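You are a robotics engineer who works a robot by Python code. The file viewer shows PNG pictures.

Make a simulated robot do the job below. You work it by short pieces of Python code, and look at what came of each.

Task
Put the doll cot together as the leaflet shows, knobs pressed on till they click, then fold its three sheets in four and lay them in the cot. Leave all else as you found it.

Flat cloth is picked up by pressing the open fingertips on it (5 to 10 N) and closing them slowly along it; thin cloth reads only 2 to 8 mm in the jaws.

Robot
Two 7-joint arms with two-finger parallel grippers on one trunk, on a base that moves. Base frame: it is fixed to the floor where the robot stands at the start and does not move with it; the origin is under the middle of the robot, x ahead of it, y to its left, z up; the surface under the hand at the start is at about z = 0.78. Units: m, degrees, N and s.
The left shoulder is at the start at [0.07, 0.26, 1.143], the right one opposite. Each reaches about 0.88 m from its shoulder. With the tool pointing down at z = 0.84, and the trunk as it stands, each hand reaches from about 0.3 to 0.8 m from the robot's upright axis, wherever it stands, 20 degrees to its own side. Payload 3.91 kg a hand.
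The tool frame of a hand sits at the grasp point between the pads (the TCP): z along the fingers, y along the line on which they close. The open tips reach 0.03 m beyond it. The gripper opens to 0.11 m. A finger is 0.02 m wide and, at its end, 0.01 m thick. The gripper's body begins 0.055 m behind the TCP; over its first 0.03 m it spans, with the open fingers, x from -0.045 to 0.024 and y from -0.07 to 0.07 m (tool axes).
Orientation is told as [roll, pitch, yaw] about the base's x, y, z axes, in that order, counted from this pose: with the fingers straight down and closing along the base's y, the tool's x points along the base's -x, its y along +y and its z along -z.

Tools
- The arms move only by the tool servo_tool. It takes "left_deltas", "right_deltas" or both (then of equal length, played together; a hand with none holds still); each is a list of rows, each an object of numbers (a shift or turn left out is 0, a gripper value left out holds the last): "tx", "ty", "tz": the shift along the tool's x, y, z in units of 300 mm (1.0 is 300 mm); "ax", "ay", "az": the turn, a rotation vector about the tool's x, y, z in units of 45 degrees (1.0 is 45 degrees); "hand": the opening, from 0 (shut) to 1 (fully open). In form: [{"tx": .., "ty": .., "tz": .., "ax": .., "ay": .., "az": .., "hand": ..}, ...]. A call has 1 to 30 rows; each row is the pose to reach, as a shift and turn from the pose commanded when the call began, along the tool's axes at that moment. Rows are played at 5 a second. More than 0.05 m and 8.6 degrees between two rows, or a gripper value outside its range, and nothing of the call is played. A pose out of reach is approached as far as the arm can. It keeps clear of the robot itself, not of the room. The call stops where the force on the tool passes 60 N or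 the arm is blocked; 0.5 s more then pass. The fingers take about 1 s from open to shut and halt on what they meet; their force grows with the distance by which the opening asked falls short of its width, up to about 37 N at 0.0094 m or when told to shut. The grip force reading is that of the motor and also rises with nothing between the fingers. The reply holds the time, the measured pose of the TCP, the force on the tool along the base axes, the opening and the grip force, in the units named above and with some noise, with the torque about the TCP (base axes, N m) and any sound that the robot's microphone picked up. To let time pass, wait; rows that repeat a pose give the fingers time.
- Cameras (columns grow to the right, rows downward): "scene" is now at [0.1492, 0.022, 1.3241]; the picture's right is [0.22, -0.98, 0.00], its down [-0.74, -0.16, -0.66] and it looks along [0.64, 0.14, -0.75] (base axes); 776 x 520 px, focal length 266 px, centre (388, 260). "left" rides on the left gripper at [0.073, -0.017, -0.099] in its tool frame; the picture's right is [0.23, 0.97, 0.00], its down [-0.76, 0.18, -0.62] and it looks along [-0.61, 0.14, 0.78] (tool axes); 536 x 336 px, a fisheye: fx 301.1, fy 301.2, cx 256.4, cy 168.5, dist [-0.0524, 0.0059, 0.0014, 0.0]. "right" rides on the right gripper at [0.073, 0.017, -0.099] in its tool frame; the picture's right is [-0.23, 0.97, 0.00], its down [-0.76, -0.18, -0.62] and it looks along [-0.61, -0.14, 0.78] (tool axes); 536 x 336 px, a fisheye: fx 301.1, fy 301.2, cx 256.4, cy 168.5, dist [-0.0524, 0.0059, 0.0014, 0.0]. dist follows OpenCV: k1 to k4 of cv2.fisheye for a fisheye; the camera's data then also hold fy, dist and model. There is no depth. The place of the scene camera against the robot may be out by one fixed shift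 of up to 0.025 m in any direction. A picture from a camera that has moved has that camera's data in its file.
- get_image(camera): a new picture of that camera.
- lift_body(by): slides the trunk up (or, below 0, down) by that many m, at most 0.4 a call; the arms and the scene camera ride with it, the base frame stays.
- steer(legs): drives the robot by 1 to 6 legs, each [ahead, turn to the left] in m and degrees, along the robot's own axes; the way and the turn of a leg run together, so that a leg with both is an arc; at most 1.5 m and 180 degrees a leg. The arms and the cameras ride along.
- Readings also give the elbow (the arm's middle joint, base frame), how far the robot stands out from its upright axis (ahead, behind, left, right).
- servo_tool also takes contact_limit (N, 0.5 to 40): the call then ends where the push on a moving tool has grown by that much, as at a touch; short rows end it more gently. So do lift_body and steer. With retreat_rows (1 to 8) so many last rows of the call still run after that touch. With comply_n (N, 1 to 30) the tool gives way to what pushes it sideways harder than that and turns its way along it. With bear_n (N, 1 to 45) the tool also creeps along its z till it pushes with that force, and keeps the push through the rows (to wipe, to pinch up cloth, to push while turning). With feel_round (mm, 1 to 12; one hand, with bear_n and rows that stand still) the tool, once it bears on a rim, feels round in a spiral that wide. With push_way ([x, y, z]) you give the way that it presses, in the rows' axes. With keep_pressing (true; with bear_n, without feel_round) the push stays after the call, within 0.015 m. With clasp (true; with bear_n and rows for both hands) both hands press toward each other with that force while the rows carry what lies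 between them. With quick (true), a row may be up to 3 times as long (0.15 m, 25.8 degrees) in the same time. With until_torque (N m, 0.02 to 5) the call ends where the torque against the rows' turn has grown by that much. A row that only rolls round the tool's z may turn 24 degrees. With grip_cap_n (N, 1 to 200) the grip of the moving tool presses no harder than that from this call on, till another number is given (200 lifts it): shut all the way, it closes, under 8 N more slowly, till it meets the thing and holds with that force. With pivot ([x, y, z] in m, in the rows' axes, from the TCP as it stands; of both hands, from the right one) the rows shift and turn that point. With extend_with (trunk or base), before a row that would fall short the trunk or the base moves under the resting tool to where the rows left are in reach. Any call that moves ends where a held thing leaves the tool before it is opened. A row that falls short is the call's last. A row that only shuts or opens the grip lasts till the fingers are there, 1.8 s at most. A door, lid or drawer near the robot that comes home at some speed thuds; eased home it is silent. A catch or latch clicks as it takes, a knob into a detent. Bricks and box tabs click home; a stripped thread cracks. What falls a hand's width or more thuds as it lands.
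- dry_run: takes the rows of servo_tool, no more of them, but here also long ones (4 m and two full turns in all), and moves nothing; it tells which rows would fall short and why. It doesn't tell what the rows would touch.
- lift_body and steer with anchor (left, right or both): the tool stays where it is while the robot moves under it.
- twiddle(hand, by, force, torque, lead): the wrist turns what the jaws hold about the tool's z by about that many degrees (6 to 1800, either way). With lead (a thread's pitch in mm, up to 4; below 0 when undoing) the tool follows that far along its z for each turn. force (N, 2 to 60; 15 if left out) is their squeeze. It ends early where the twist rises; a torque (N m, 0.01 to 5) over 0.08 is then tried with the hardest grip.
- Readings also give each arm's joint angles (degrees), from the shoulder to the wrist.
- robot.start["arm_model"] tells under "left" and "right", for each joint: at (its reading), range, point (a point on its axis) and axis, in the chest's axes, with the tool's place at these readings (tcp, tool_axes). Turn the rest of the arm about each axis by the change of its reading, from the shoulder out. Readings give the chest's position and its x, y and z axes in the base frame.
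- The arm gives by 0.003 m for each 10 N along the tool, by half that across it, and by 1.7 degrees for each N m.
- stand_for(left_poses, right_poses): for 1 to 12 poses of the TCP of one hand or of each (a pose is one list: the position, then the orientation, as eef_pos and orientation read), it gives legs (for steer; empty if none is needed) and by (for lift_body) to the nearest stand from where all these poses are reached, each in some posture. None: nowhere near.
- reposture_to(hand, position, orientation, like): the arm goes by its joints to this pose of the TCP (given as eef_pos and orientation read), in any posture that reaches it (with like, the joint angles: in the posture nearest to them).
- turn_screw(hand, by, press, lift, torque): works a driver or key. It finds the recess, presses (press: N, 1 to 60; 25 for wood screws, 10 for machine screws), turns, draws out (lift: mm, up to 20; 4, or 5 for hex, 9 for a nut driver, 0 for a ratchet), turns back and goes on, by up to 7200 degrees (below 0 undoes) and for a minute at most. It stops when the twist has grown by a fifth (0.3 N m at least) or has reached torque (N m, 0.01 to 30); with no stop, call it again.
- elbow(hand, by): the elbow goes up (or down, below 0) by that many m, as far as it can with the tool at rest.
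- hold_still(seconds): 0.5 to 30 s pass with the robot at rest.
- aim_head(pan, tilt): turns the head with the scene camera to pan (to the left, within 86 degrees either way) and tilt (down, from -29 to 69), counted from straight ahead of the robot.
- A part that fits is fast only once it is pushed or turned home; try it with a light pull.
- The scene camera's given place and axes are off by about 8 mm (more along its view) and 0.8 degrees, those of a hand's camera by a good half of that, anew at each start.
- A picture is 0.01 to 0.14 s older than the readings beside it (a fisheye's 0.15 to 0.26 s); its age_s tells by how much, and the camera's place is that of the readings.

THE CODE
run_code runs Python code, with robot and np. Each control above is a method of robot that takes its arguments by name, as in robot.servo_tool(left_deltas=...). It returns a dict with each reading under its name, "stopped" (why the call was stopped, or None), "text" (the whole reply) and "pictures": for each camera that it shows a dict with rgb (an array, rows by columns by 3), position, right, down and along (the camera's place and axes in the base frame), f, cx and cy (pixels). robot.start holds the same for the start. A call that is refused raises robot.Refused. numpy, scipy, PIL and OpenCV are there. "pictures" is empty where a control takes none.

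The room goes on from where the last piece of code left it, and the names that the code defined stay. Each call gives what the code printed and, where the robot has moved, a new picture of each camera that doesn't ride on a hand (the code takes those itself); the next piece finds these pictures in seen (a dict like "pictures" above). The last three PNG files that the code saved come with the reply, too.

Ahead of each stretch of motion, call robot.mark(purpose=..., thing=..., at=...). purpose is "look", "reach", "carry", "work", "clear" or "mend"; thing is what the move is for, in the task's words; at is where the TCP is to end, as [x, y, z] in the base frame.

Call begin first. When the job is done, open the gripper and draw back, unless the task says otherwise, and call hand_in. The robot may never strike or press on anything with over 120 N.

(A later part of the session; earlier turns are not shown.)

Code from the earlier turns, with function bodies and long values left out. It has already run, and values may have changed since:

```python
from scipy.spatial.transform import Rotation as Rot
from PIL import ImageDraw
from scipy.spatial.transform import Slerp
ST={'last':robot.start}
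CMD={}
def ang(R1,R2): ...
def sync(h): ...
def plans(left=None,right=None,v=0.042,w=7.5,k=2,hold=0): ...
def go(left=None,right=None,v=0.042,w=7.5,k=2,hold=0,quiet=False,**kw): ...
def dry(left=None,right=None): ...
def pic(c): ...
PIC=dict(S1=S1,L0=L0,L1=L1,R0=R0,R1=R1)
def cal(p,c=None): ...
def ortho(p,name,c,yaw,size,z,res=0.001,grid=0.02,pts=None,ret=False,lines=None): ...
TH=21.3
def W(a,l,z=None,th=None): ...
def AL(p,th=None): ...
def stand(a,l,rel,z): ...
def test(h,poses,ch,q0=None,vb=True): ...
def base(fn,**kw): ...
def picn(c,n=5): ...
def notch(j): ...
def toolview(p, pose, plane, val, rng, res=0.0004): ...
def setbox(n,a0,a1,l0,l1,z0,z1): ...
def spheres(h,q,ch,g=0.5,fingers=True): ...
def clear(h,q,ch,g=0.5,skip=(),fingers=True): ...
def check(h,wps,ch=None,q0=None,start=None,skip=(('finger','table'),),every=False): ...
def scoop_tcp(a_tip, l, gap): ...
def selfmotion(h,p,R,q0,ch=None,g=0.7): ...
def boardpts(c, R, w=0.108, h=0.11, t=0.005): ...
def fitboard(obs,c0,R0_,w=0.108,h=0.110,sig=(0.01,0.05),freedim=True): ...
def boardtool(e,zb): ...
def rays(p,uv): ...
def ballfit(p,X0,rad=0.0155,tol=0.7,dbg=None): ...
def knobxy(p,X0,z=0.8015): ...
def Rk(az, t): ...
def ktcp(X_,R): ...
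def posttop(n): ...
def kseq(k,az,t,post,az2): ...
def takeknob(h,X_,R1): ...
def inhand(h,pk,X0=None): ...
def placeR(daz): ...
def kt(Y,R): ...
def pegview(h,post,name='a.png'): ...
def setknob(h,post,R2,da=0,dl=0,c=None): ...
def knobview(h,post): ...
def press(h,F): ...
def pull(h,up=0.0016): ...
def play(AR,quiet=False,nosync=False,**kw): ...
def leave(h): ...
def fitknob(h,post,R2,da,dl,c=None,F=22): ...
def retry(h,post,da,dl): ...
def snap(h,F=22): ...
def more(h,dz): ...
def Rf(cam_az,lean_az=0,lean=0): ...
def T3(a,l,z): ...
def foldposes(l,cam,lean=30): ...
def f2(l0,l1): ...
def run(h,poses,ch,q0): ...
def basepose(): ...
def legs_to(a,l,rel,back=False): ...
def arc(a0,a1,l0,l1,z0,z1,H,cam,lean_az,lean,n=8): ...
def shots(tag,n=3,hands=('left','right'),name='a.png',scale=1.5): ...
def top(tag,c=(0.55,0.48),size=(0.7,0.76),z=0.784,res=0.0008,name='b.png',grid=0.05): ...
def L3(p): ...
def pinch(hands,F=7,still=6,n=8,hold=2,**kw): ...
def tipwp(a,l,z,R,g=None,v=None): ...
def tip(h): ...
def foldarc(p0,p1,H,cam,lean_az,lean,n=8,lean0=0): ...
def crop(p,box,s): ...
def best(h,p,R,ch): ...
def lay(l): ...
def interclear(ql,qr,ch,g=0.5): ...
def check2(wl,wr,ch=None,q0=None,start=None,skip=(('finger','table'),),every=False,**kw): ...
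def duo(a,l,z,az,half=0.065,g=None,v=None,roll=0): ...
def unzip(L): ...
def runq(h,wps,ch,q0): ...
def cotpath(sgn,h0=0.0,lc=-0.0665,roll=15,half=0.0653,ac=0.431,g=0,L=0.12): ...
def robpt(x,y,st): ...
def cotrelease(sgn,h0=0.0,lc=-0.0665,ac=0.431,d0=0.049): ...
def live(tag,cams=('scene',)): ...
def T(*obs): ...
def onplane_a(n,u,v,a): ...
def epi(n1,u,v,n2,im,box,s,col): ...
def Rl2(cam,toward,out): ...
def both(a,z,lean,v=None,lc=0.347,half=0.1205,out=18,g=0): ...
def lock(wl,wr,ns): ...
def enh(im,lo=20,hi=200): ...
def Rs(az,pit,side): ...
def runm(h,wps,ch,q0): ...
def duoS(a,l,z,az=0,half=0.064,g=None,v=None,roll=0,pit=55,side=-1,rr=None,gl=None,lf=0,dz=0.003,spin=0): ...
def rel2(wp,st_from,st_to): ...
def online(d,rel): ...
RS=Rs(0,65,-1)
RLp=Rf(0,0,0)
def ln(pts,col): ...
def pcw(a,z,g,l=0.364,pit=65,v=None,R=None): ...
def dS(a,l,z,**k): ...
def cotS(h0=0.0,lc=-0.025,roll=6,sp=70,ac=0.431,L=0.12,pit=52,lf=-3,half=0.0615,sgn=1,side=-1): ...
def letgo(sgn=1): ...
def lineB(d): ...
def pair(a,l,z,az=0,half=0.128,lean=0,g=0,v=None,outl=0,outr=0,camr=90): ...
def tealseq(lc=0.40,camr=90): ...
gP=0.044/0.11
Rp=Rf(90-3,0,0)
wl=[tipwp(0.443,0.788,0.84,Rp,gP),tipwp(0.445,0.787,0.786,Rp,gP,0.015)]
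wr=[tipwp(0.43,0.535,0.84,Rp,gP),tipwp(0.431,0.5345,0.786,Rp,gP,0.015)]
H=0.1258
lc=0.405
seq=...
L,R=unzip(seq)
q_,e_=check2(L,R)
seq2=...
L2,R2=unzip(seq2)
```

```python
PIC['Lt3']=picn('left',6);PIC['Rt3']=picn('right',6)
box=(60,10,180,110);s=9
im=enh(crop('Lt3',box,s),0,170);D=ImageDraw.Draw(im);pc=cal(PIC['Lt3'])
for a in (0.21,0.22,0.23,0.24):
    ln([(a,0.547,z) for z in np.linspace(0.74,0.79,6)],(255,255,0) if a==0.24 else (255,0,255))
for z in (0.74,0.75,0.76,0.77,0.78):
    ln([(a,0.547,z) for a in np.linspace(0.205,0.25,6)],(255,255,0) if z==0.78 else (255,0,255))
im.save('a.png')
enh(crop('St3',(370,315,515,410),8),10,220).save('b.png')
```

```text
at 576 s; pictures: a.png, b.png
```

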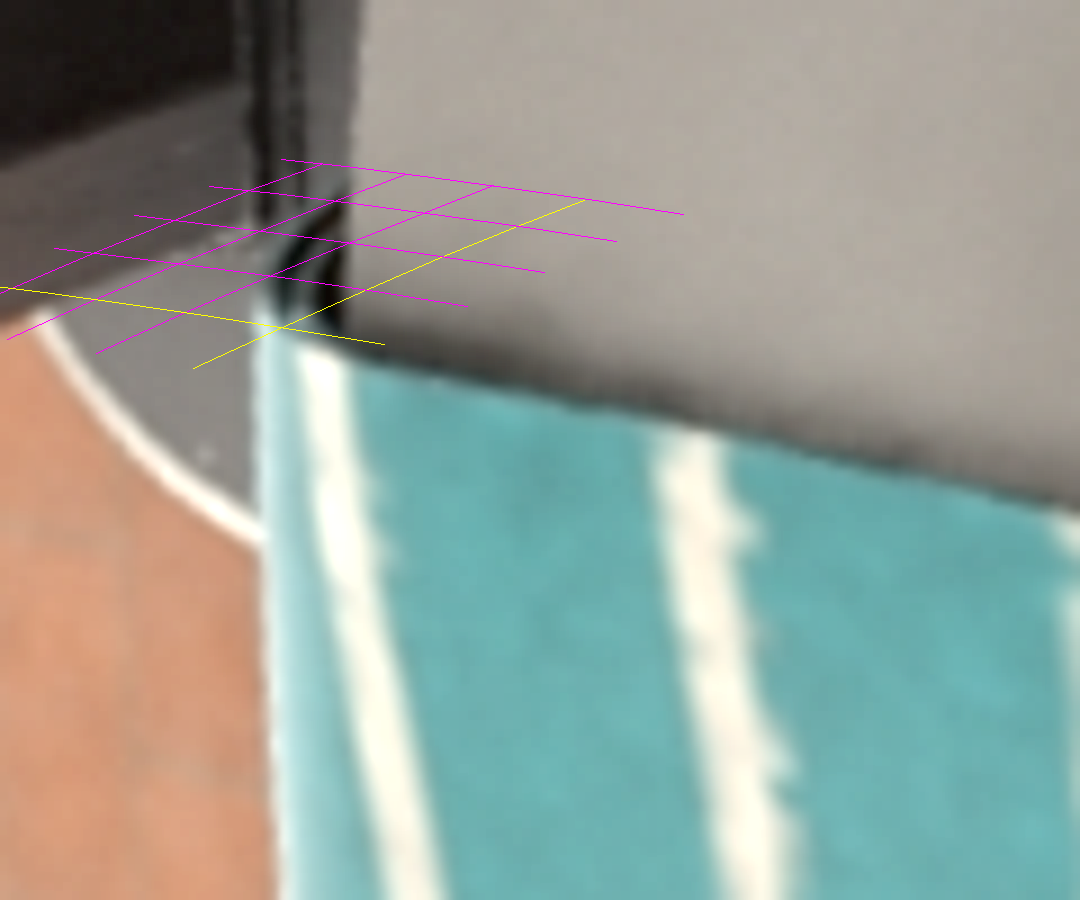

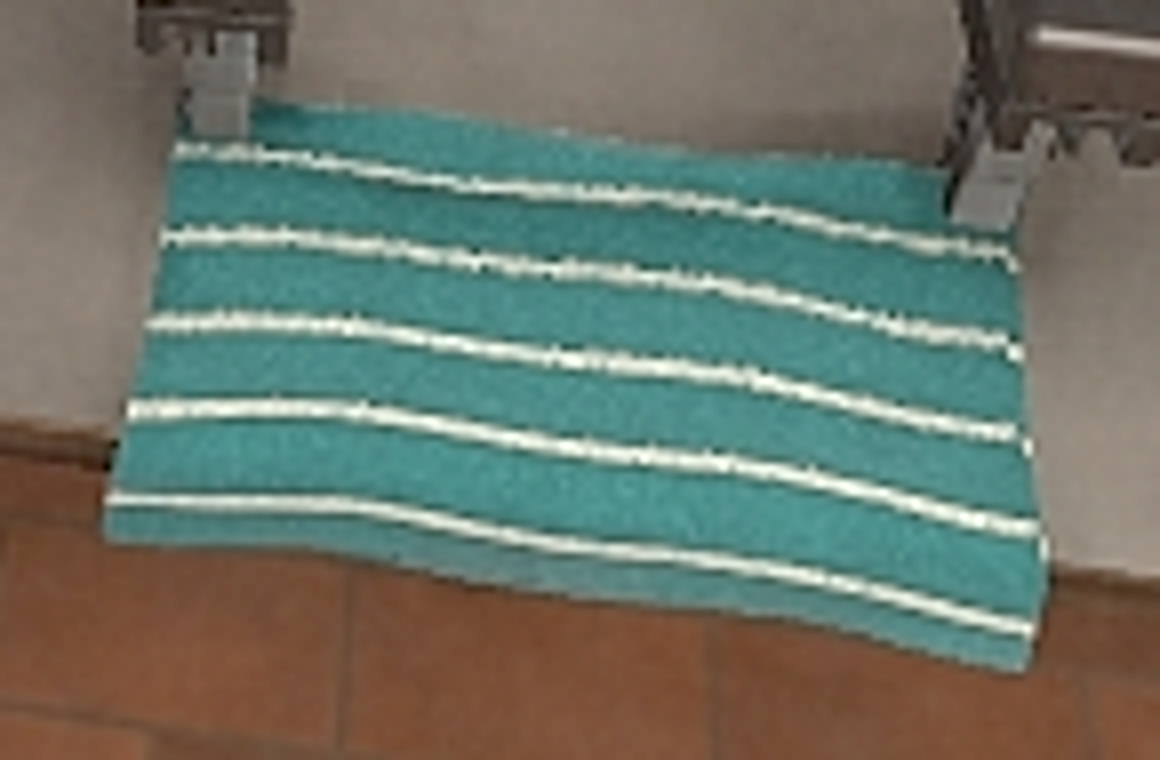

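```python
b=basepose(); print(b)
S2=(b[0]-0.21*np.cos(np.radians(-55)),b[1]-0.21*np.sin(np.radians(-55)),-55); print(S2)
g3=0.028/0.11
rel_=[pair(0.3625,lc,0.796,half=H,lean=11,v=0.006),pair(0.3665,lc,0.797,half=H,lean=11,g=g3,v=0.0015),pair(0.378,lc,0.812,half=H,lean=10,g=g3,v=0.008),pair(0.378,lc,0.86,half=H,lean=5,g=g3,v=0.02)]
L,R=unzip(rel_)
preL=tipwp(0.35,0.43,1.03,Rf(0,0,-5),0.049/0.11); preR=tipwp(0.15,0.38,1.0,Rs(0,62,1),0.055/0.11)
L2=[rel2(preL,S2,b)];R2=[rel2(preR,S2,b)]
q_,e_=check2(L+L2,R+R2)
worst=(9,)
for d,rel in [(0,r_) for r_ in np.linspace(b[2],-55,14)]+[(x,-55) for x in np.linspace(0,0.21,5)]:
    ch=stand(b[0]-d*np.cos(np.radians(-55)),b[1]-d*np.sin(np.radians(-55)),rel,1.25); worst=min(worst,clear('left',q_['left'],ch),clear('right',q_['right'],ch))
print(worst)
ch=stand(*S2,1.25)
for pit in (60,70):
    k=dict(side=1,pit=pit)
    Ls,Rs_=unzip([dS(0.30,0.405,0.785,**k),dS(0.315,0.405,0.97,**k),dS(0.225,0.33,1.205,lf=-8,side=1,pit=55)])
    oL=runm('left',[preL]+Ls,ch,q_['left']); oR=runm('right',[preR,tipwp(0.2,0.405,0.76,Rs(0,pit,1))]+Rs_,ch,q_['right'])
    print(pit,oL,oR)
for fw in (0.44,0.47):
    B2=(S2[0]+fw*np.cos(np.radians(-55)),S2[1]+fw*np.sin(np.radians(-55)),-55); ch=stand(*B2,1.25)
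    Lc,Rc=unzip([dS(0.43,0.0,1.2,lf=-8,side=1,pit=55)]+cotS(h0=0.008,lc=-0.05,sgn=-1,side=1))
    print(np.round(B2,3),runm('left',Lc,ch,oL[2]),runm('right',Rc,ch,oR[2]))
    check2(Lc[1:],Rc[1:],ch=ch,q0={'left':oL[2],'right':oR[2]},start={'left':Lc[0][:3],'right':Rc[0][:3]},skip=(('finger','cot'),))
```

```text
[-0.1702  0.4869  8.    ]
(np.float64(-0.29061845726659985), np.float64(0.6588930149693433), -55)
24 rows; inter (0.087, 'block', 'cam') ik {'left': 0.0, 'right': 0.0} clear {'left': (0.085, 'house', 'table'), 'right': (0.085, 'house', 'table')}
  end [ 117.   43. -124.   96.  -75.   13.   14.] [  85.    0. -109.  109.  -15.  -51. -162.]
(0.067, 'finger', 'NL')
60 (0, 2, array([ 133.0664,   17.7346, -129.3964,   75.4064,  -81.6107,   37.0659,
         10.9272])) (0, 2, array([ 116.7855,    2.8893,  -93.2631,  102.3902,  -45.4065,  -16.1346,
       -131.0785]))
70 (0, 2, array([ 133.0664,   17.7346, -129.3964,   75.4064,  -81.6107,   37.0659,
         10.9272])) (8, 1, array([ 118.3891,    2.7459,  -95.467 ,  102.5826,  -43.2516,  -15.5113,
       -130.0977]))
[ -0.038   0.298 -55.   ] (0, 8, array([  95.9549,    7.5564, -126.6082,   58.8208,  -68.3077,   22.0258,
         17.3858])) (0, 12, array([  69.4364,   15.6781,  -96.0092,   96.0672,  -23.0173,  -31.7876,
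       -112.7511]))
25 rows; inter (0.056, 'block', 'finger') ik {'left': 0.0, 'right': 0.0} clear {'left': (0.032, 'finger', 'blue'), 'right': (0.026, 'house', 'NL')}
  end [  95.    8. -124.   58.  -71.   20.   16.] [  68.   16.  -94.   96.  -24.  -32. -114.]
[ -0.021   0.274 -55.   ] (0, 8, array([  97.4152,   11.8718, -124.2057,   70.9529,  -67.8949,   16.9613,
         24.1192])) (0, 7, array([  68.6708,   16.4604,  -96.944 ,  101.8109,  -22.7294,  -36.8237,
       -111.4776]))
25 rows; inter (0.056, 'block', 'finger') ik {'left': 0.0, 'right': 0.0} clear {'left': (0.032, 'finger', 'blue'), 'right': (0.026, 'house', 'NL')}
  end [  96.   12. -122.   70.  -70.   16.   23.] [  67.   17.  -95.  102.  -24.  -37. -113.]
at 576 s; pictures: none, as the robot has not moved
```

```python
preR=tipwp(0.15,0.38,1.09,Rs(0,62,-1),0.058/0.11); preL=tipwp(0.35,0.43,1.10,Rf(0,0,-8),0.049/0.11)
eL,eR=rel2(preL,S2,b),rel2(preR,S2,b)
print(AL(eL[0]).round(3),AL(eR[0]).round(3))
pm=(R[-1][0]+eR[0])/2+np.array([0,0,0.02])
Rm=Slerp([0,1],Rot.from_matrix([R[-1][1],eR[1]]))(0.5).as_matrix()
print(AL(Rm[:,0]).round(2),ang(R[-1][1],eR[1]))
AR=plans(L,R); 
q_,e_=check2(L+[eL],R+[(pm,Rm,0.4),eR])
worst=(9,)
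for d,rel in [(0,r_) for r_ in np.linspace(b[2],-55,14)]+[(x,-55) for x in np.linspace(0,0.21,5)]:
    ch=stand(b[0]-d*np.cos(np.radians(-55)),b[1]-d*np.sin(np.radians(-55)),rel,1.25); worst=min(worst,clear('left',q_['left'],ch),clear('right',q_['right'],ch))
print(worst)
```

```text
[0.323 0.95  1.13 ] [0.266 0.729 1.104]
[0.82 0.5  0.28] 125.33149818095193
28 rows; inter (0.074, 'j6', 'cam') ik {'left': 0.0, 'right': 0.0} clear {'left': (0.085, 'house', 'table'), 'right': (0.085, 'house', 'table')}
  end [ 127.   40. -127.   96.  -78.   18.   15.] [ 81.   1. -82. 113. -50. -51.  29.]
(0.08, 'finger', 'NL')
at 576 s; pictures: none, as the robot has not moved
```

```python
def cat(*segs):
    """segs: (wl,wr,kw) played one after another without a stop"""
    keep={h:list(CMD[h]) for h in CMD}; AR={'left':[],'right':[]}
    for wl_,wr_,kw in segs:
        A=plans(wl_,wr_,**kw)
        for h in AR: AR[h]+=A[h]; CMD[h]=list(A[h][-1])
    for h in keep: CMD[h]=keep[h]
    return AR
AR=cat((L,R,dict(k=1)),([eL],[(pm,Rm,0.4),eR],dict(k=2)))
robot.mark(purpose='clear',thing='teal sheet',at=L3(eR[0]))
play(AR)
top('t4',c=(0.34,0.42),size=(0.44,0.6),res=0.0006)
```

```text
t 582.9 stopped: None base [-0.3354, 0.3918, 29.3] chest z 1.2597
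  left [-0.0433, 1.0044, 1.1251] [-0.1, 7.9, -95.7] F [0.0, -0.3, -0.3] T [0.04, -0.02, 0.01] w 0.0495 gf 0.0 q [127.1, 39.8, -129.3, 96.4, -75.8, 18.3, 14.9] el [-0.283, 0.974, 1.429]
  right [-0.0152, 0.7784, 1.1012] [-61.9, -0.1, 173.8] F [0.3, -0.5, 0.8] T [-0.09, 0.05, 0.1] w 0.0558 gf 0.0 q [81.1, 0.8, -83.3, 112.1, -48.6, -51.3, 29.1] el [0.171, 0.405, 1.205]
  >> left joints allow a turn about the tool's z of: [190.0, -160.0] | right joints allow a turn about the tool's z of: [170.0, -230.0]
at 583 s; pictures: scene, b.png
```

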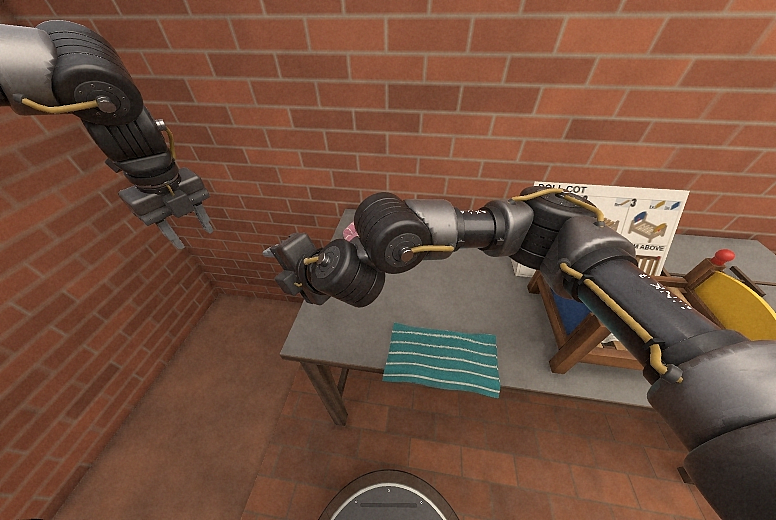

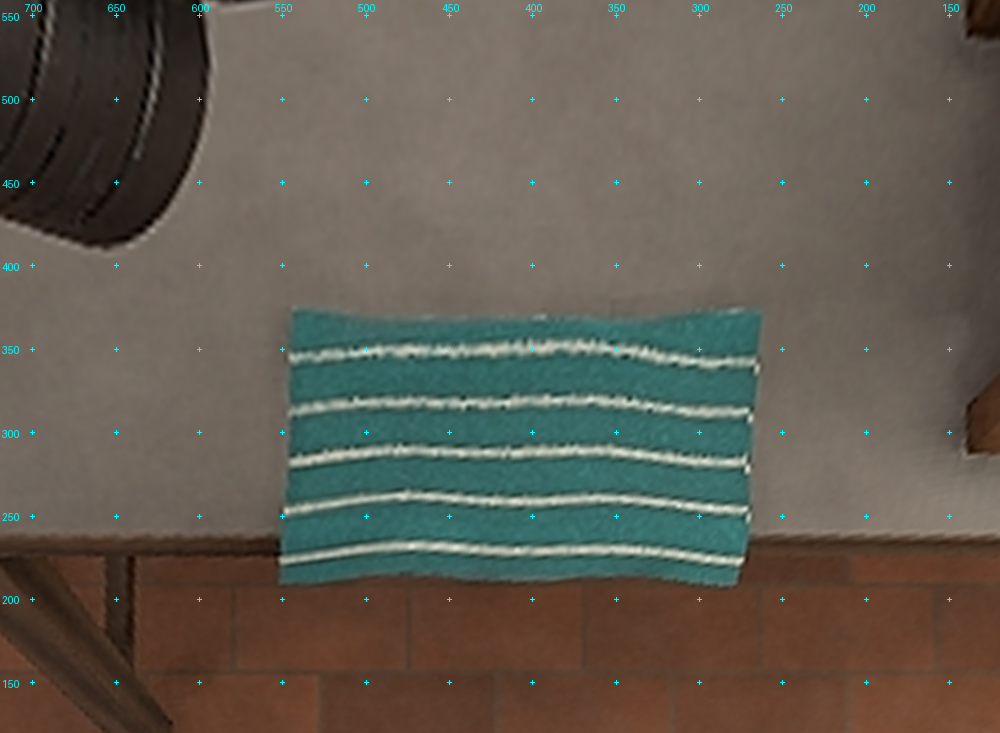

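```python
robot.mark(purpose='reach',thing='teal sheet',at=L3(pcw(0.2355,0.784,0.003,l=0.408)[0]))
base('steer',legs=[[0,round(-55-b[2],1)],[-0.21,0]])
print(basepose(),tip('left'),tip('right'))
r=robot.aim_head(pan=25,tilt=42); ST['last']=r
top('t5',c=(0.34,0.42),size=(0.44,0.6),res=0.0006)
PIC['Lt5']=picn('left',6)
i1=ortho(PIC['Lt5'],'a.png',W(0.29,0.405),TH,(0.24,0.42),0.782,res=0.0003,grid=0.02)
```

```text
t 587.5 stopped: None base [-0.5073, 0.5122, -34.2] chest z 1.2597
  left [0.1718, 0.5271, 1.1232] [-0.3, 7.8, -158.9] F [0.2, -0.1, -0.6] T [0.0, 0.01, 0.01] w 0.0495 gf 0.0 q [127.0, 39.7, -129.2, 96.3, -75.9, 18.4, 14.8] el [0.034, 0.728, 1.429]
  right [-0.0172, 0.4003, 1.0996] [-61.8, -0.1, 110.7] F [-0.2, -0.1, 0.6] T [-0.01, 0.11, 0.08] w 0.0558 gf 0.1 q [81.1, 0.8, -83.3, 112.2, -48.6, -51.3, 28.9] el [-0.269, 0.067, 1.204]
[ -0.2866   0.6615 -55.5   ] [0.3556 0.4288 1.0935] [0.1558 0.379  1.0854]
at 589 s; pictures: scene, b.png, a.png
```

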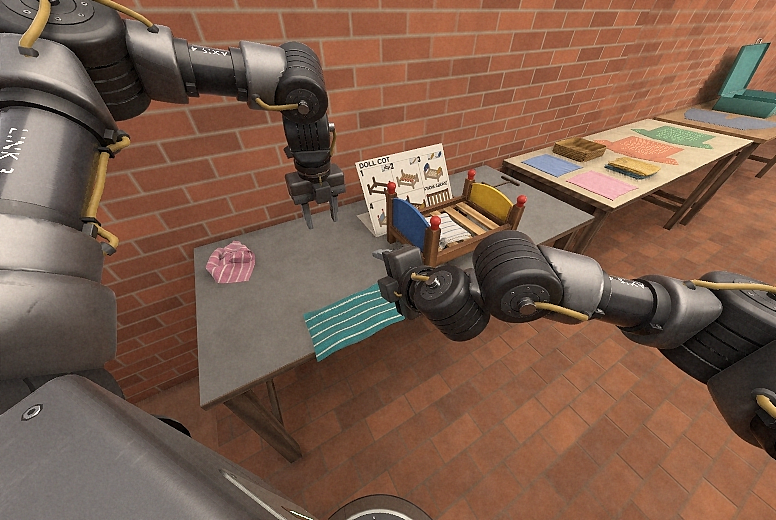

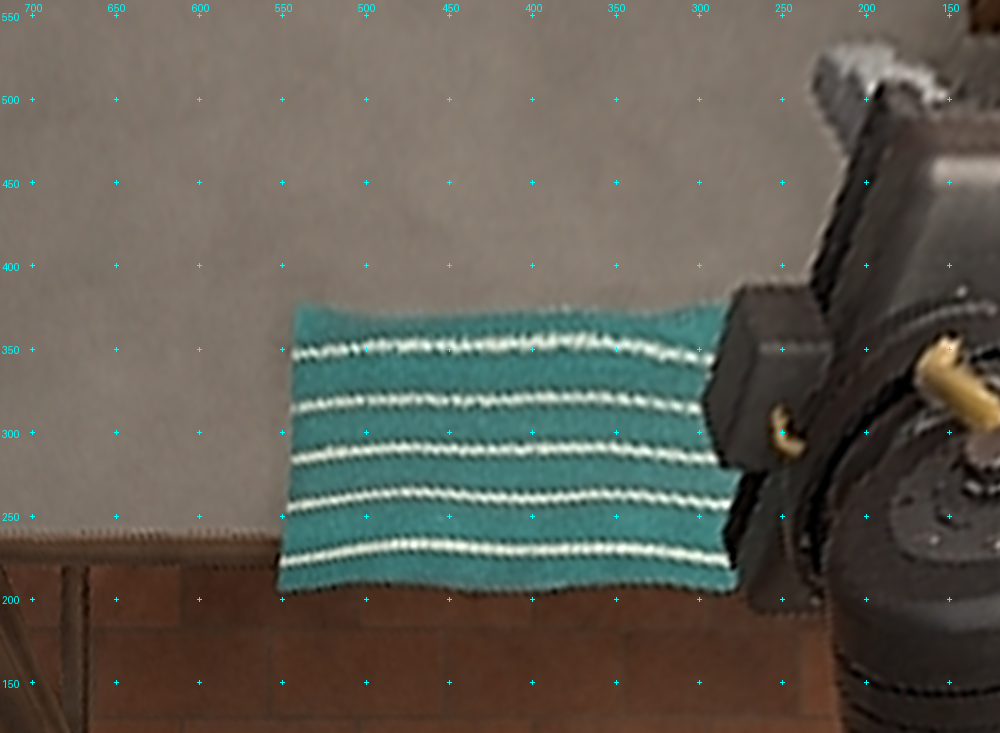

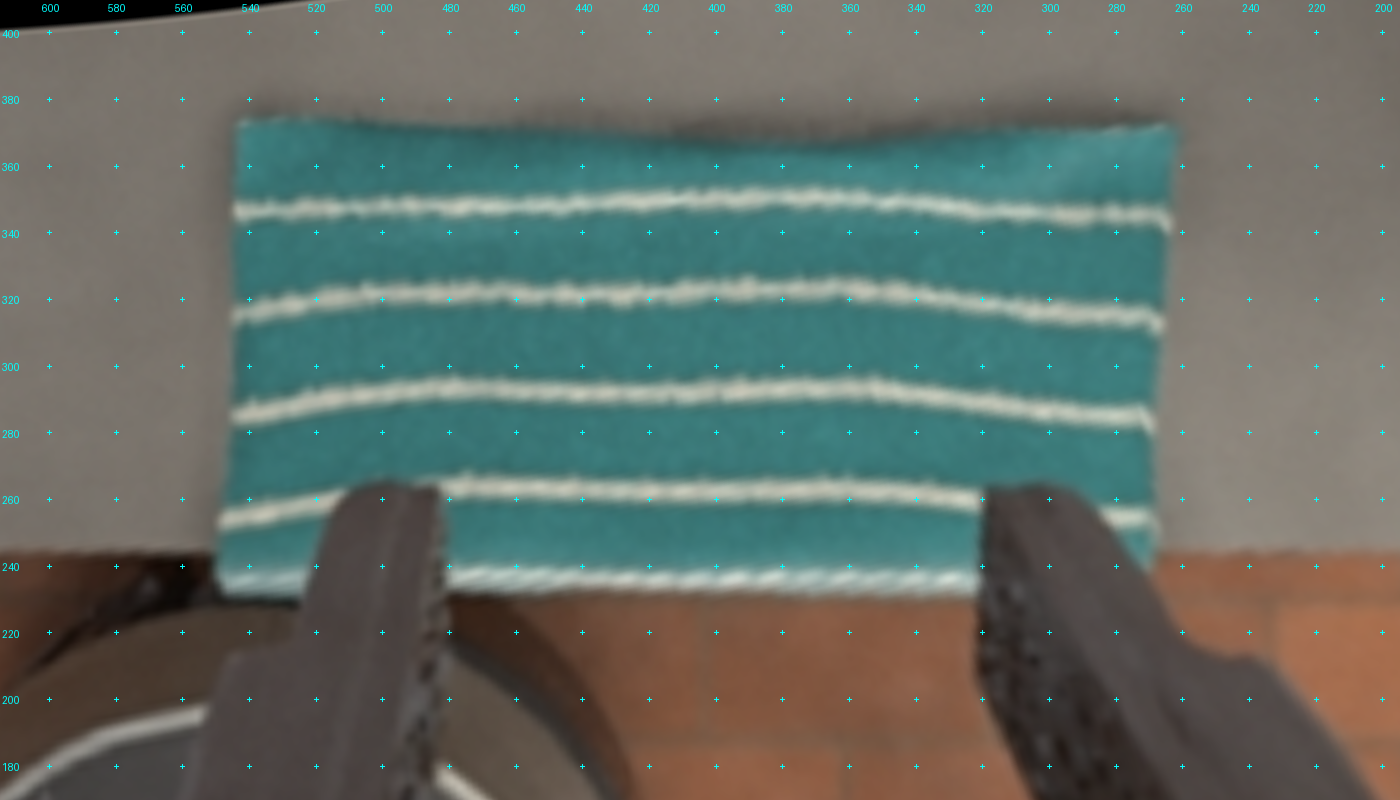

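```python
lm=0.409
wl=[tipwp(0.352,0.405,0.86,RLp),tipwp(0.353,0.4035,0.805,RLp,None,0.02)]
wr=[tipwp(0.17,0.40,0.86,RS),pcw(0.20,0.748,0.056,l=lm,v=0.025)]
q_,e_=check2(wl,wr)
go(left=wl,right=wr,quiet=True)
print(tip('left'),tip('right'))
shots('t6',5)
box=(160,0,380,230);s=5
im=enh(crop('Rt6',box,s),10,230);D=ImageDraw.Draw(im);pc=cal(PIC['Rt6'])
ls=np.linspace(0.33,0.52,20)
ln([(0.243,l,0.78) for l in ls],(255,255,0)); ln([(0.243,l,0.76) for l in ls],(200,160,0))
ln([(a,lm,0.76) for a in np.linspace(0.2,0.26,5)],(255,0,0))
ln([(0.223,lm,z) for z in np.linspace(0.75,0.78,5)],(255,0,255))
im.save('b.png')
```

```text
12 rows; inter (0.118, 'block', 'finger') ik {'left': 0.0, 'right': 0.0} clear {'left': (0.104, 'house', 'table'), 'right': (0.103, 'house', 'table')}
  end [  84.   37. -116.   72.  -60.    4.    2.] [  44.   -8. -104.   63.   15.  -25.  -31.]
[0.352  0.4051 0.8062] [0.2109 0.411  0.7752]
at 592 s; pictures: scene, a.png, b.png
```

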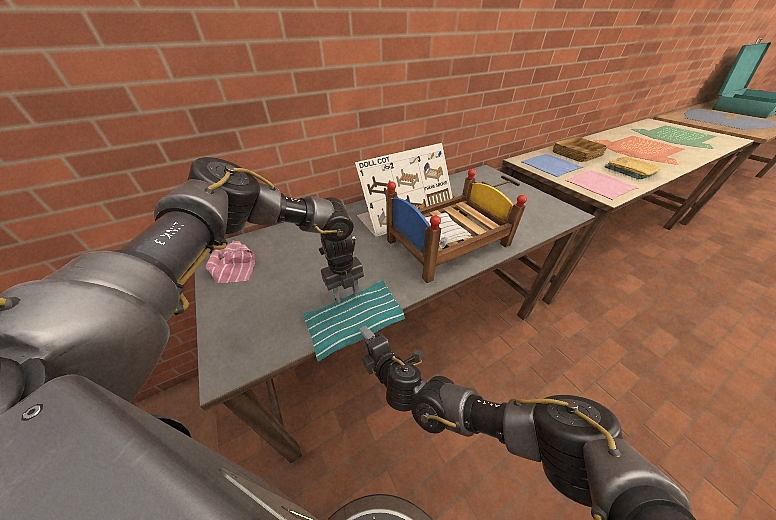

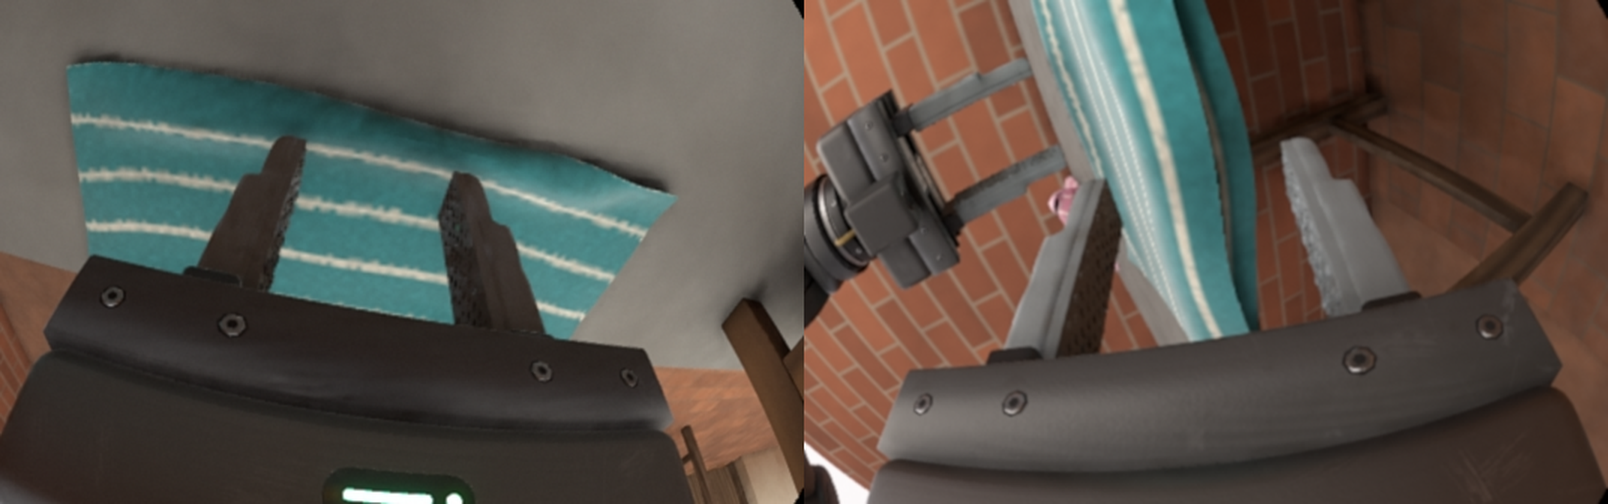

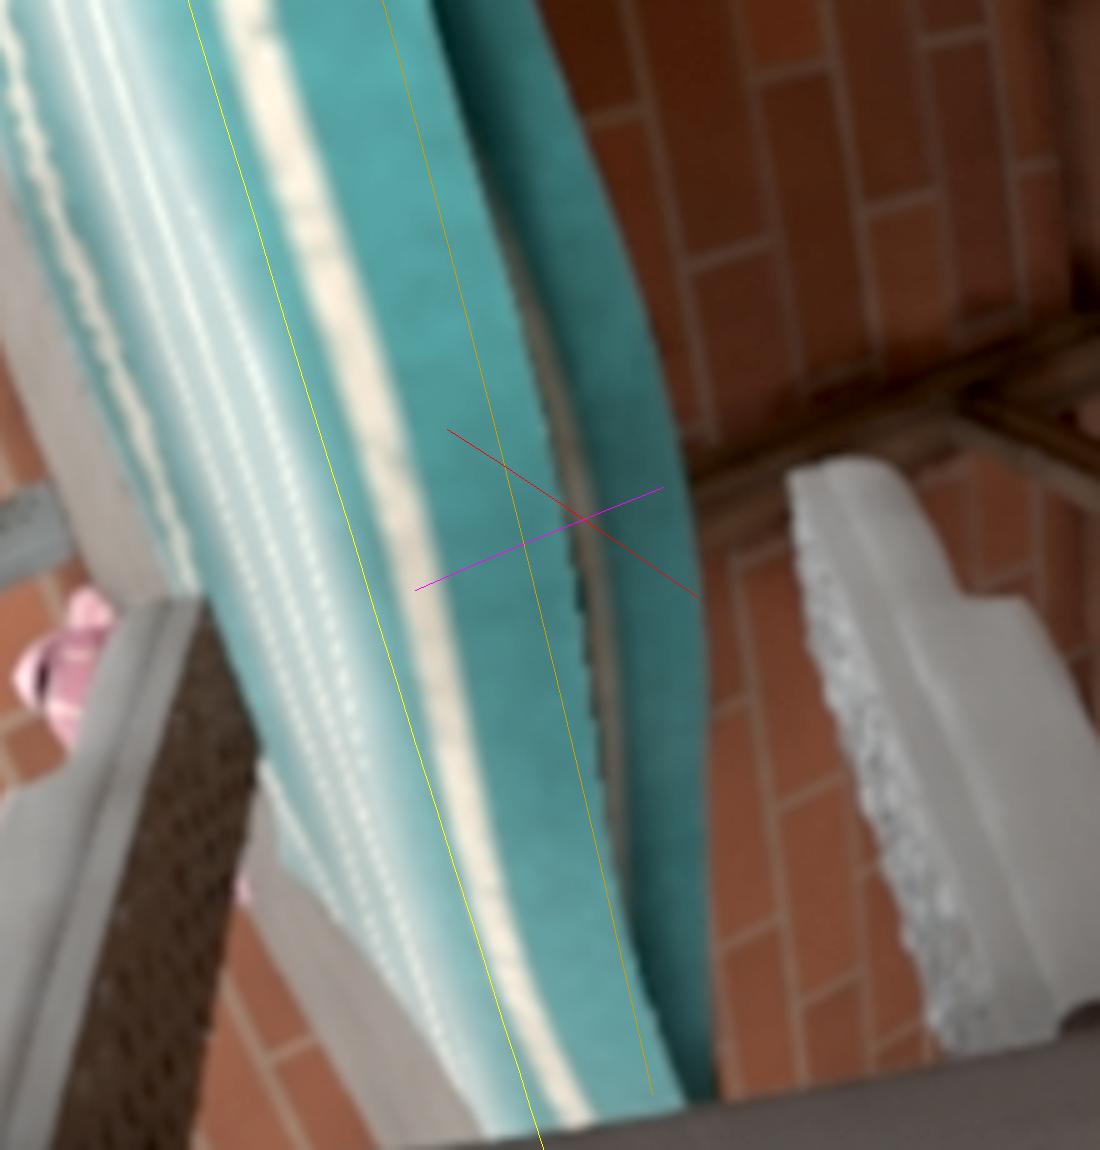

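```python
sync('right');sync('left')
R90=Rs(0,90,-1); g6=0.064
def p9(a,z,g=g6,v=None): return pcw(a,z,g,l=lm,pit=90,v=v,R=R90)
wr1=[p9(0.205,0.731,v=0.02),p9(0.2405,0.732,v=0.014),p9(0.2405,0.742,v=0.007),p9(0.229,0.750,v=0.007),p9(0.218,0.765,v=0.008)]
wr2=[p9(0.221,0.781,v=0.008),p9(0.2365,0.7835,v=0.008)]
check('right',wr1+wr2); dry(right=wr1+wr2)
wl=[tipwp(0.353,0.4035,0.787,RLp,None,0.01)]
```

```text
right min clearance ((0.082, 'house', 'table'), 7) worst ik 0.006 end (0.083, 'house', 'table') [ 23. -15. -67.  48.  11.  15. -71.]
18 rows: right hand would fall short: row 4, 5, 6, 7, 8, 9, 10, 11, 12, 13, 14, 15, 16, 17, 18 (row 4: the arm would meet the robot's body; short by 0.004 m and 4.0 degrees; the last pose is in reach with the trunk moved by -0.05 m; with extend_with the robot looks for a place from which the rows are in reach)
at 592 s; pictures: scene
```

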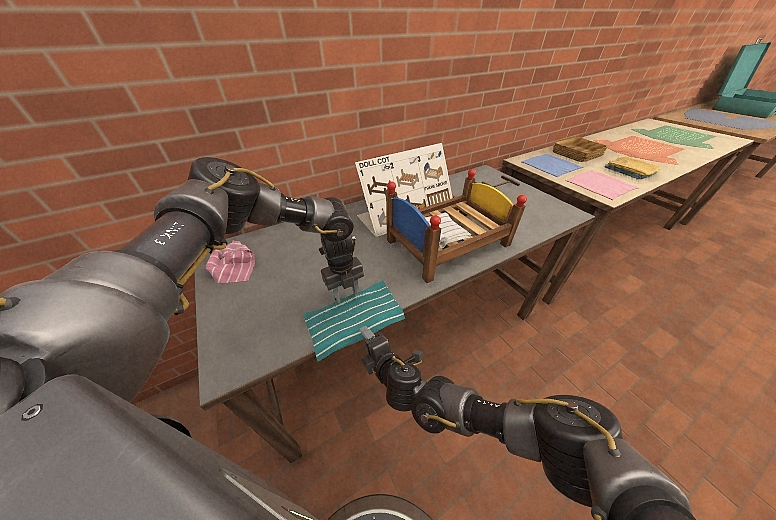

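```python
for pit in (75,78,82):
    Rq=Rs(0,pit,-1)
    def p9(a,z,g=g6,v=None): return pcw(a,z,g,l=lm,pit=pit,v=v,R=Rq)
    wr1=[p9(0.205,0.729,v=0.02),p9(0.2405,0.730,v=0.014),p9(0.2405,0.740,v=0.007),p9(0.229,0.748,v=0.007),p9(0.218,0.763,v=0.008)]
    wr2=[p9(0.221,0.780,v=0.008),p9(0.2365,0.7835,v=0.008)]
    print(pit);dry(right=wr1+wr2)
```

```text
75
16 rows: right hand would fall short: row 4, 5, 6, 7 (row 4: the arm would meet the robot's body; short by 0.007 m and 0.0 degrees; another posture of the arm reaches the last pose; with extend_with the robot looks for a place from which the rows are in reach)
78
17 rows: right hand would fall short: row 4, 5, 6, 7, 8, 9 (row 4: the arm would meet the robot's body; short by 0.007 m and 1.0 degrees; another posture of the arm reaches the last pose; with extend_with the robot looks for a place from which the rows are in reach)
82
17 rows: right hand would fall short: row 4, 5, 6, 7, 8, 9, 10 (row 4: the arm would meet the robot's body; short by 0.006 m and 2.0 degrees; another posture of the arm reaches the last pose; with extend_with the robot looks for a place from which the rows are in reach)
at 592 s; pictures: scene
```

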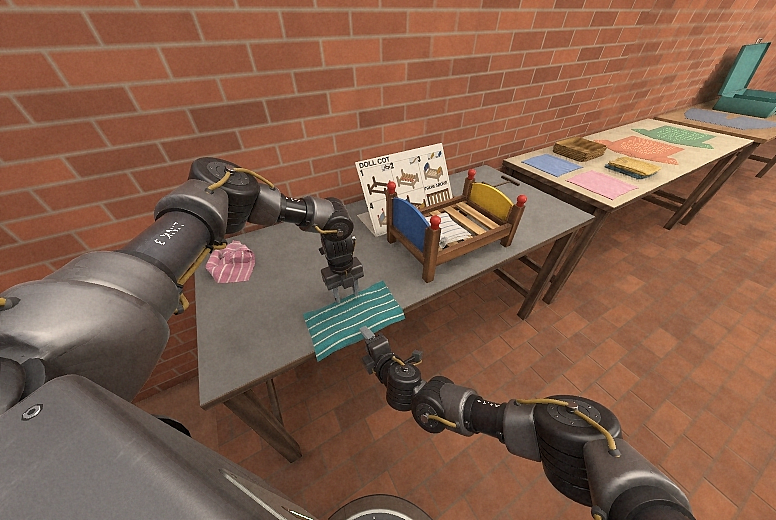

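```python
base('lift_body',by=-0.08,anchor='both')
print(tip('left'),tip('right'))
pit=88;Rq=Rs(0,pit,-1)
def p9(a,z,g=g6,v=None): return pcw(a,z,g,l=lm,pit=pit,v=v,R=Rq)
wr1=[p9(0.205,0.731,v=0.02),p9(0.2405,0.732,v=0.014),p9(0.2405,0.742,v=0.007),p9(0.229,0.750,v=0.007),p9(0.218,0.765,v=0.008)]
wr2=[p9(0.221,0.781,v=0.008),p9(0.2365,0.7835,v=0.008)]
dry(right=wr1+wr2)
```

```text
t 593.5 stopped: None base [-0.5075, 0.5123, -34.2] chest z 1.1805
  left [0.1801, 0.5053, 0.8371] [0.1, 0.3, -158.8] F [-0.2, 0.3, -0.2] T [-0.06, -0.04, 0.01] w 0.0495 gf 0.1 q [97.5, 38.9, -123.2, 82.1, -62.4, 9.2, 9.0] el [0.075, 0.694, 1.204]
  right [0.0219, 0.4495, 0.7884] [-64.9, 0.1, 111.2] F [-0.3, -0.3, 0.3] T [0.01, 0.07, 0.08] w 0.0558 gf 0.0 q [58.6, -6.8, -111.8, 80.2, 11.8, -38.6, -16.6] el [-0.294, 0.142, 0.977]
[0.3515 0.4053 0.8071] [0.2109 0.4108 0.7757]
18 rows: every row is in reach
at 594 s; pictures: scene
```

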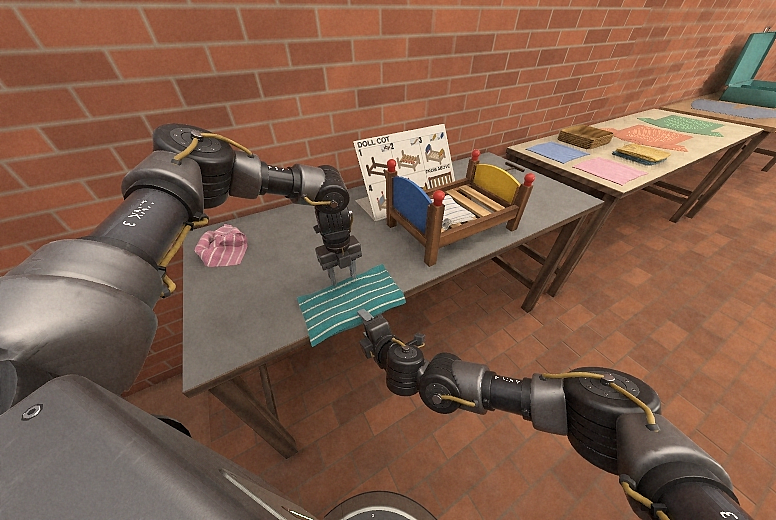

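```python
go(left=wl,right=wr1,k=1)
print(tip('left'),tip('right'))
shots('t7',5)
box=(180,20,400,230);s=5
enh(crop('Rt7',box,s),0,200).save('b.png')
```

```text
t 597.3 stopped: None base [-0.5075, 0.5123, -34.2] chest z 1.1791
  left [0.1821, 0.5037, 0.8167] [-0.2, -0.2, -158.8] F [-0.7, 0.0, 0.4] T [-0.02, -0.07, 0.0] w 0.0488 gf 0.0 q [95.0, 37.8, -123.3, 79.3, -61.0, 9.4, 7.8] el [0.076, 0.686, 1.19]
  right [0.0276, 0.45, 0.7974] [-88.1, 0.0, 111.5] F [-0.2, 0.0, 0.3] T [-0.01, 0.1, 0.03] w 0.0647 gf 0.0 q [48.6, -8.8, -117.8, 66.7, 44.0, -19.0, -31.0] el [-0.324, 0.176, 0.924]
  >> left joints allow a turn about the tool's z of: [190.0, -170.0] | right joints allow a turn about the tool's z of: [150.0, -160.0]
[0.3525 0.4032 0.7867] [0.2192 0.4093 0.7964]
at 597 s; pictures: scene, a.png, b.png
```

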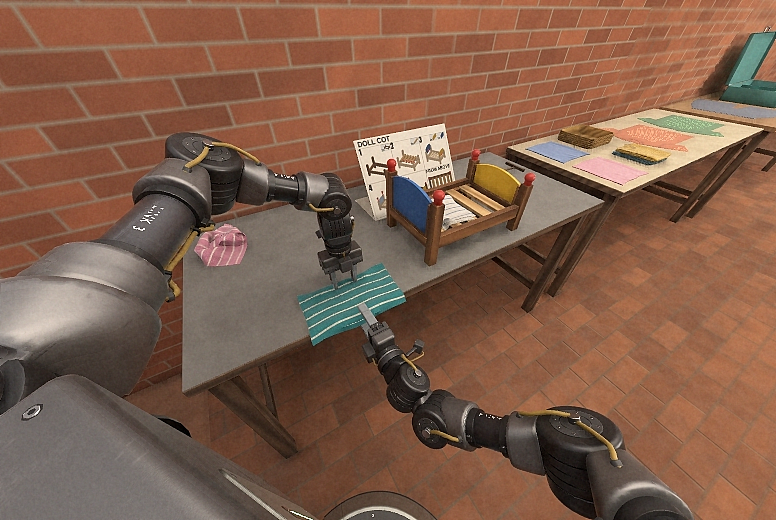

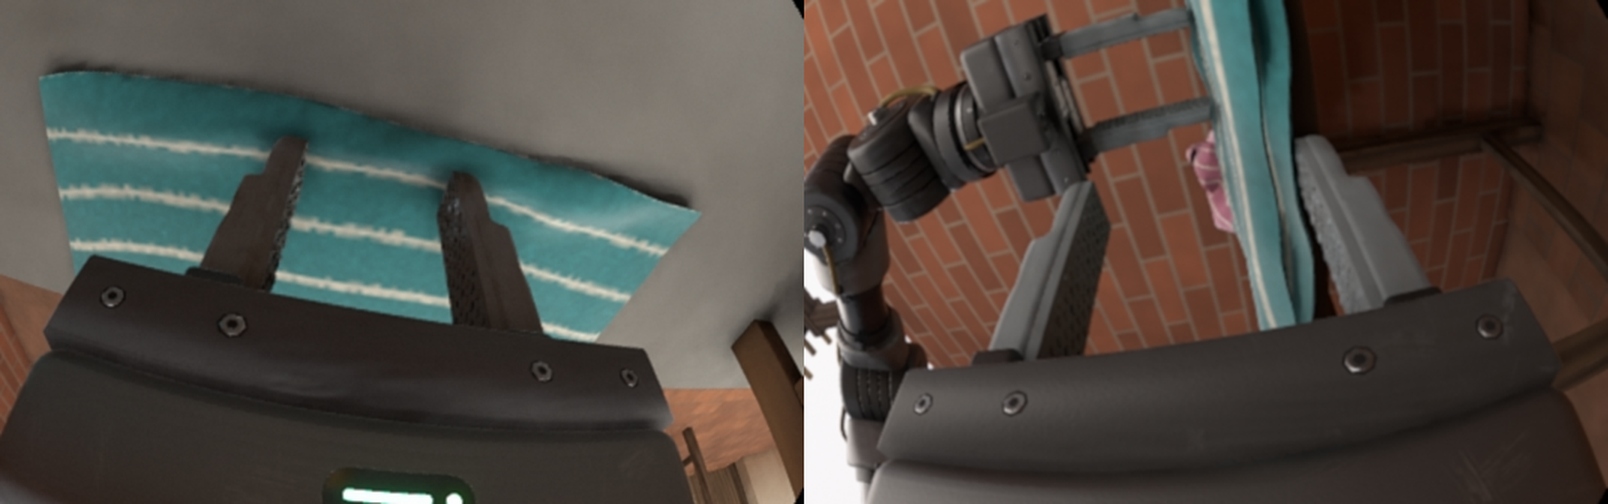

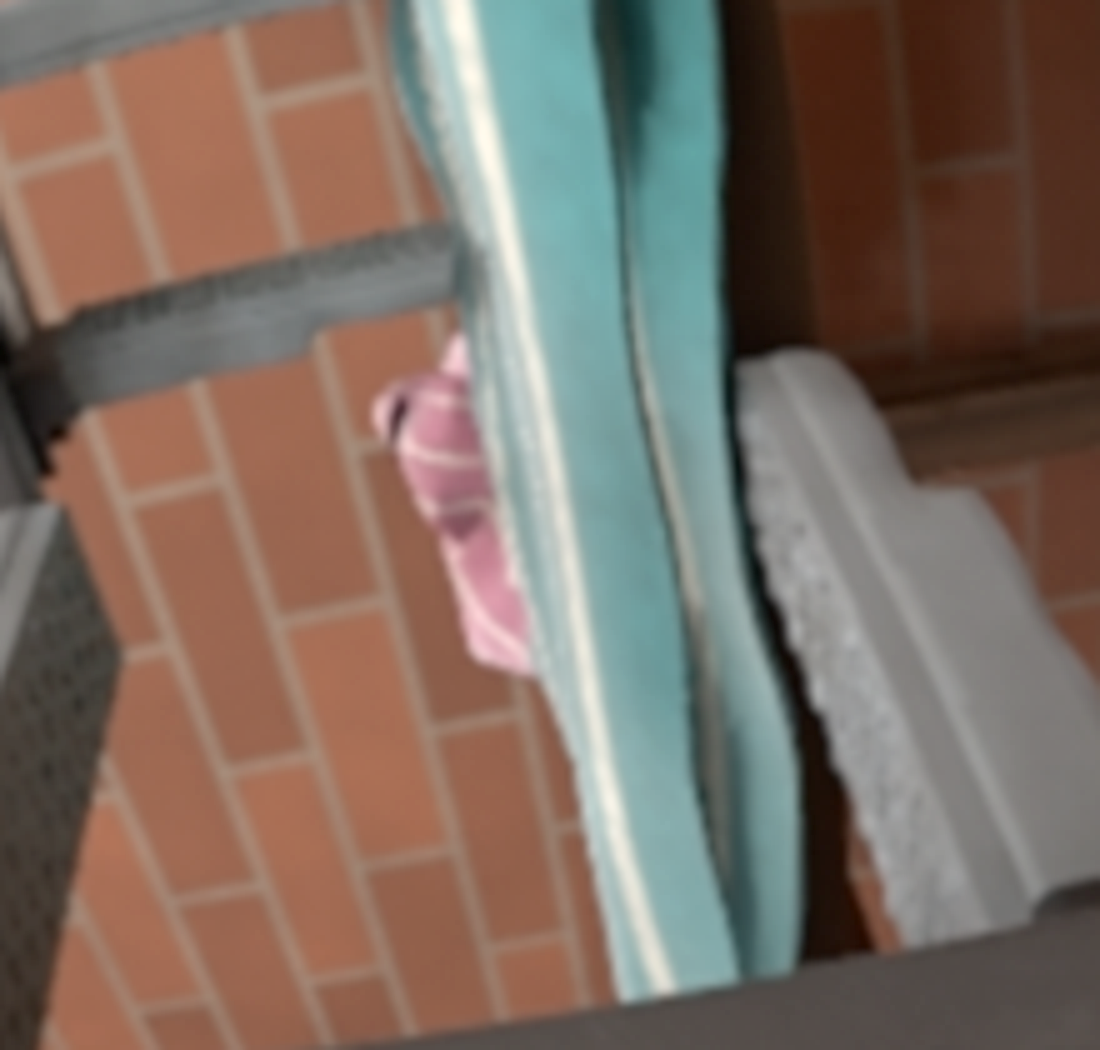

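```python
wr2=[p9(0.221,0.780,v=0.008),p9(0.2375,0.7825,v=0.008)]
go(right=wr2,k=1,quiet=True)
print(tip('right'))
shots('t8',5)
box=(220,20,440,230);s=5
enh(crop('Rt8',box,s),0,200).save('b.png')
```

```text
[0.2384 0.4087 0.8136]
at 599 s; pictures: scene, a.png, b.png
```

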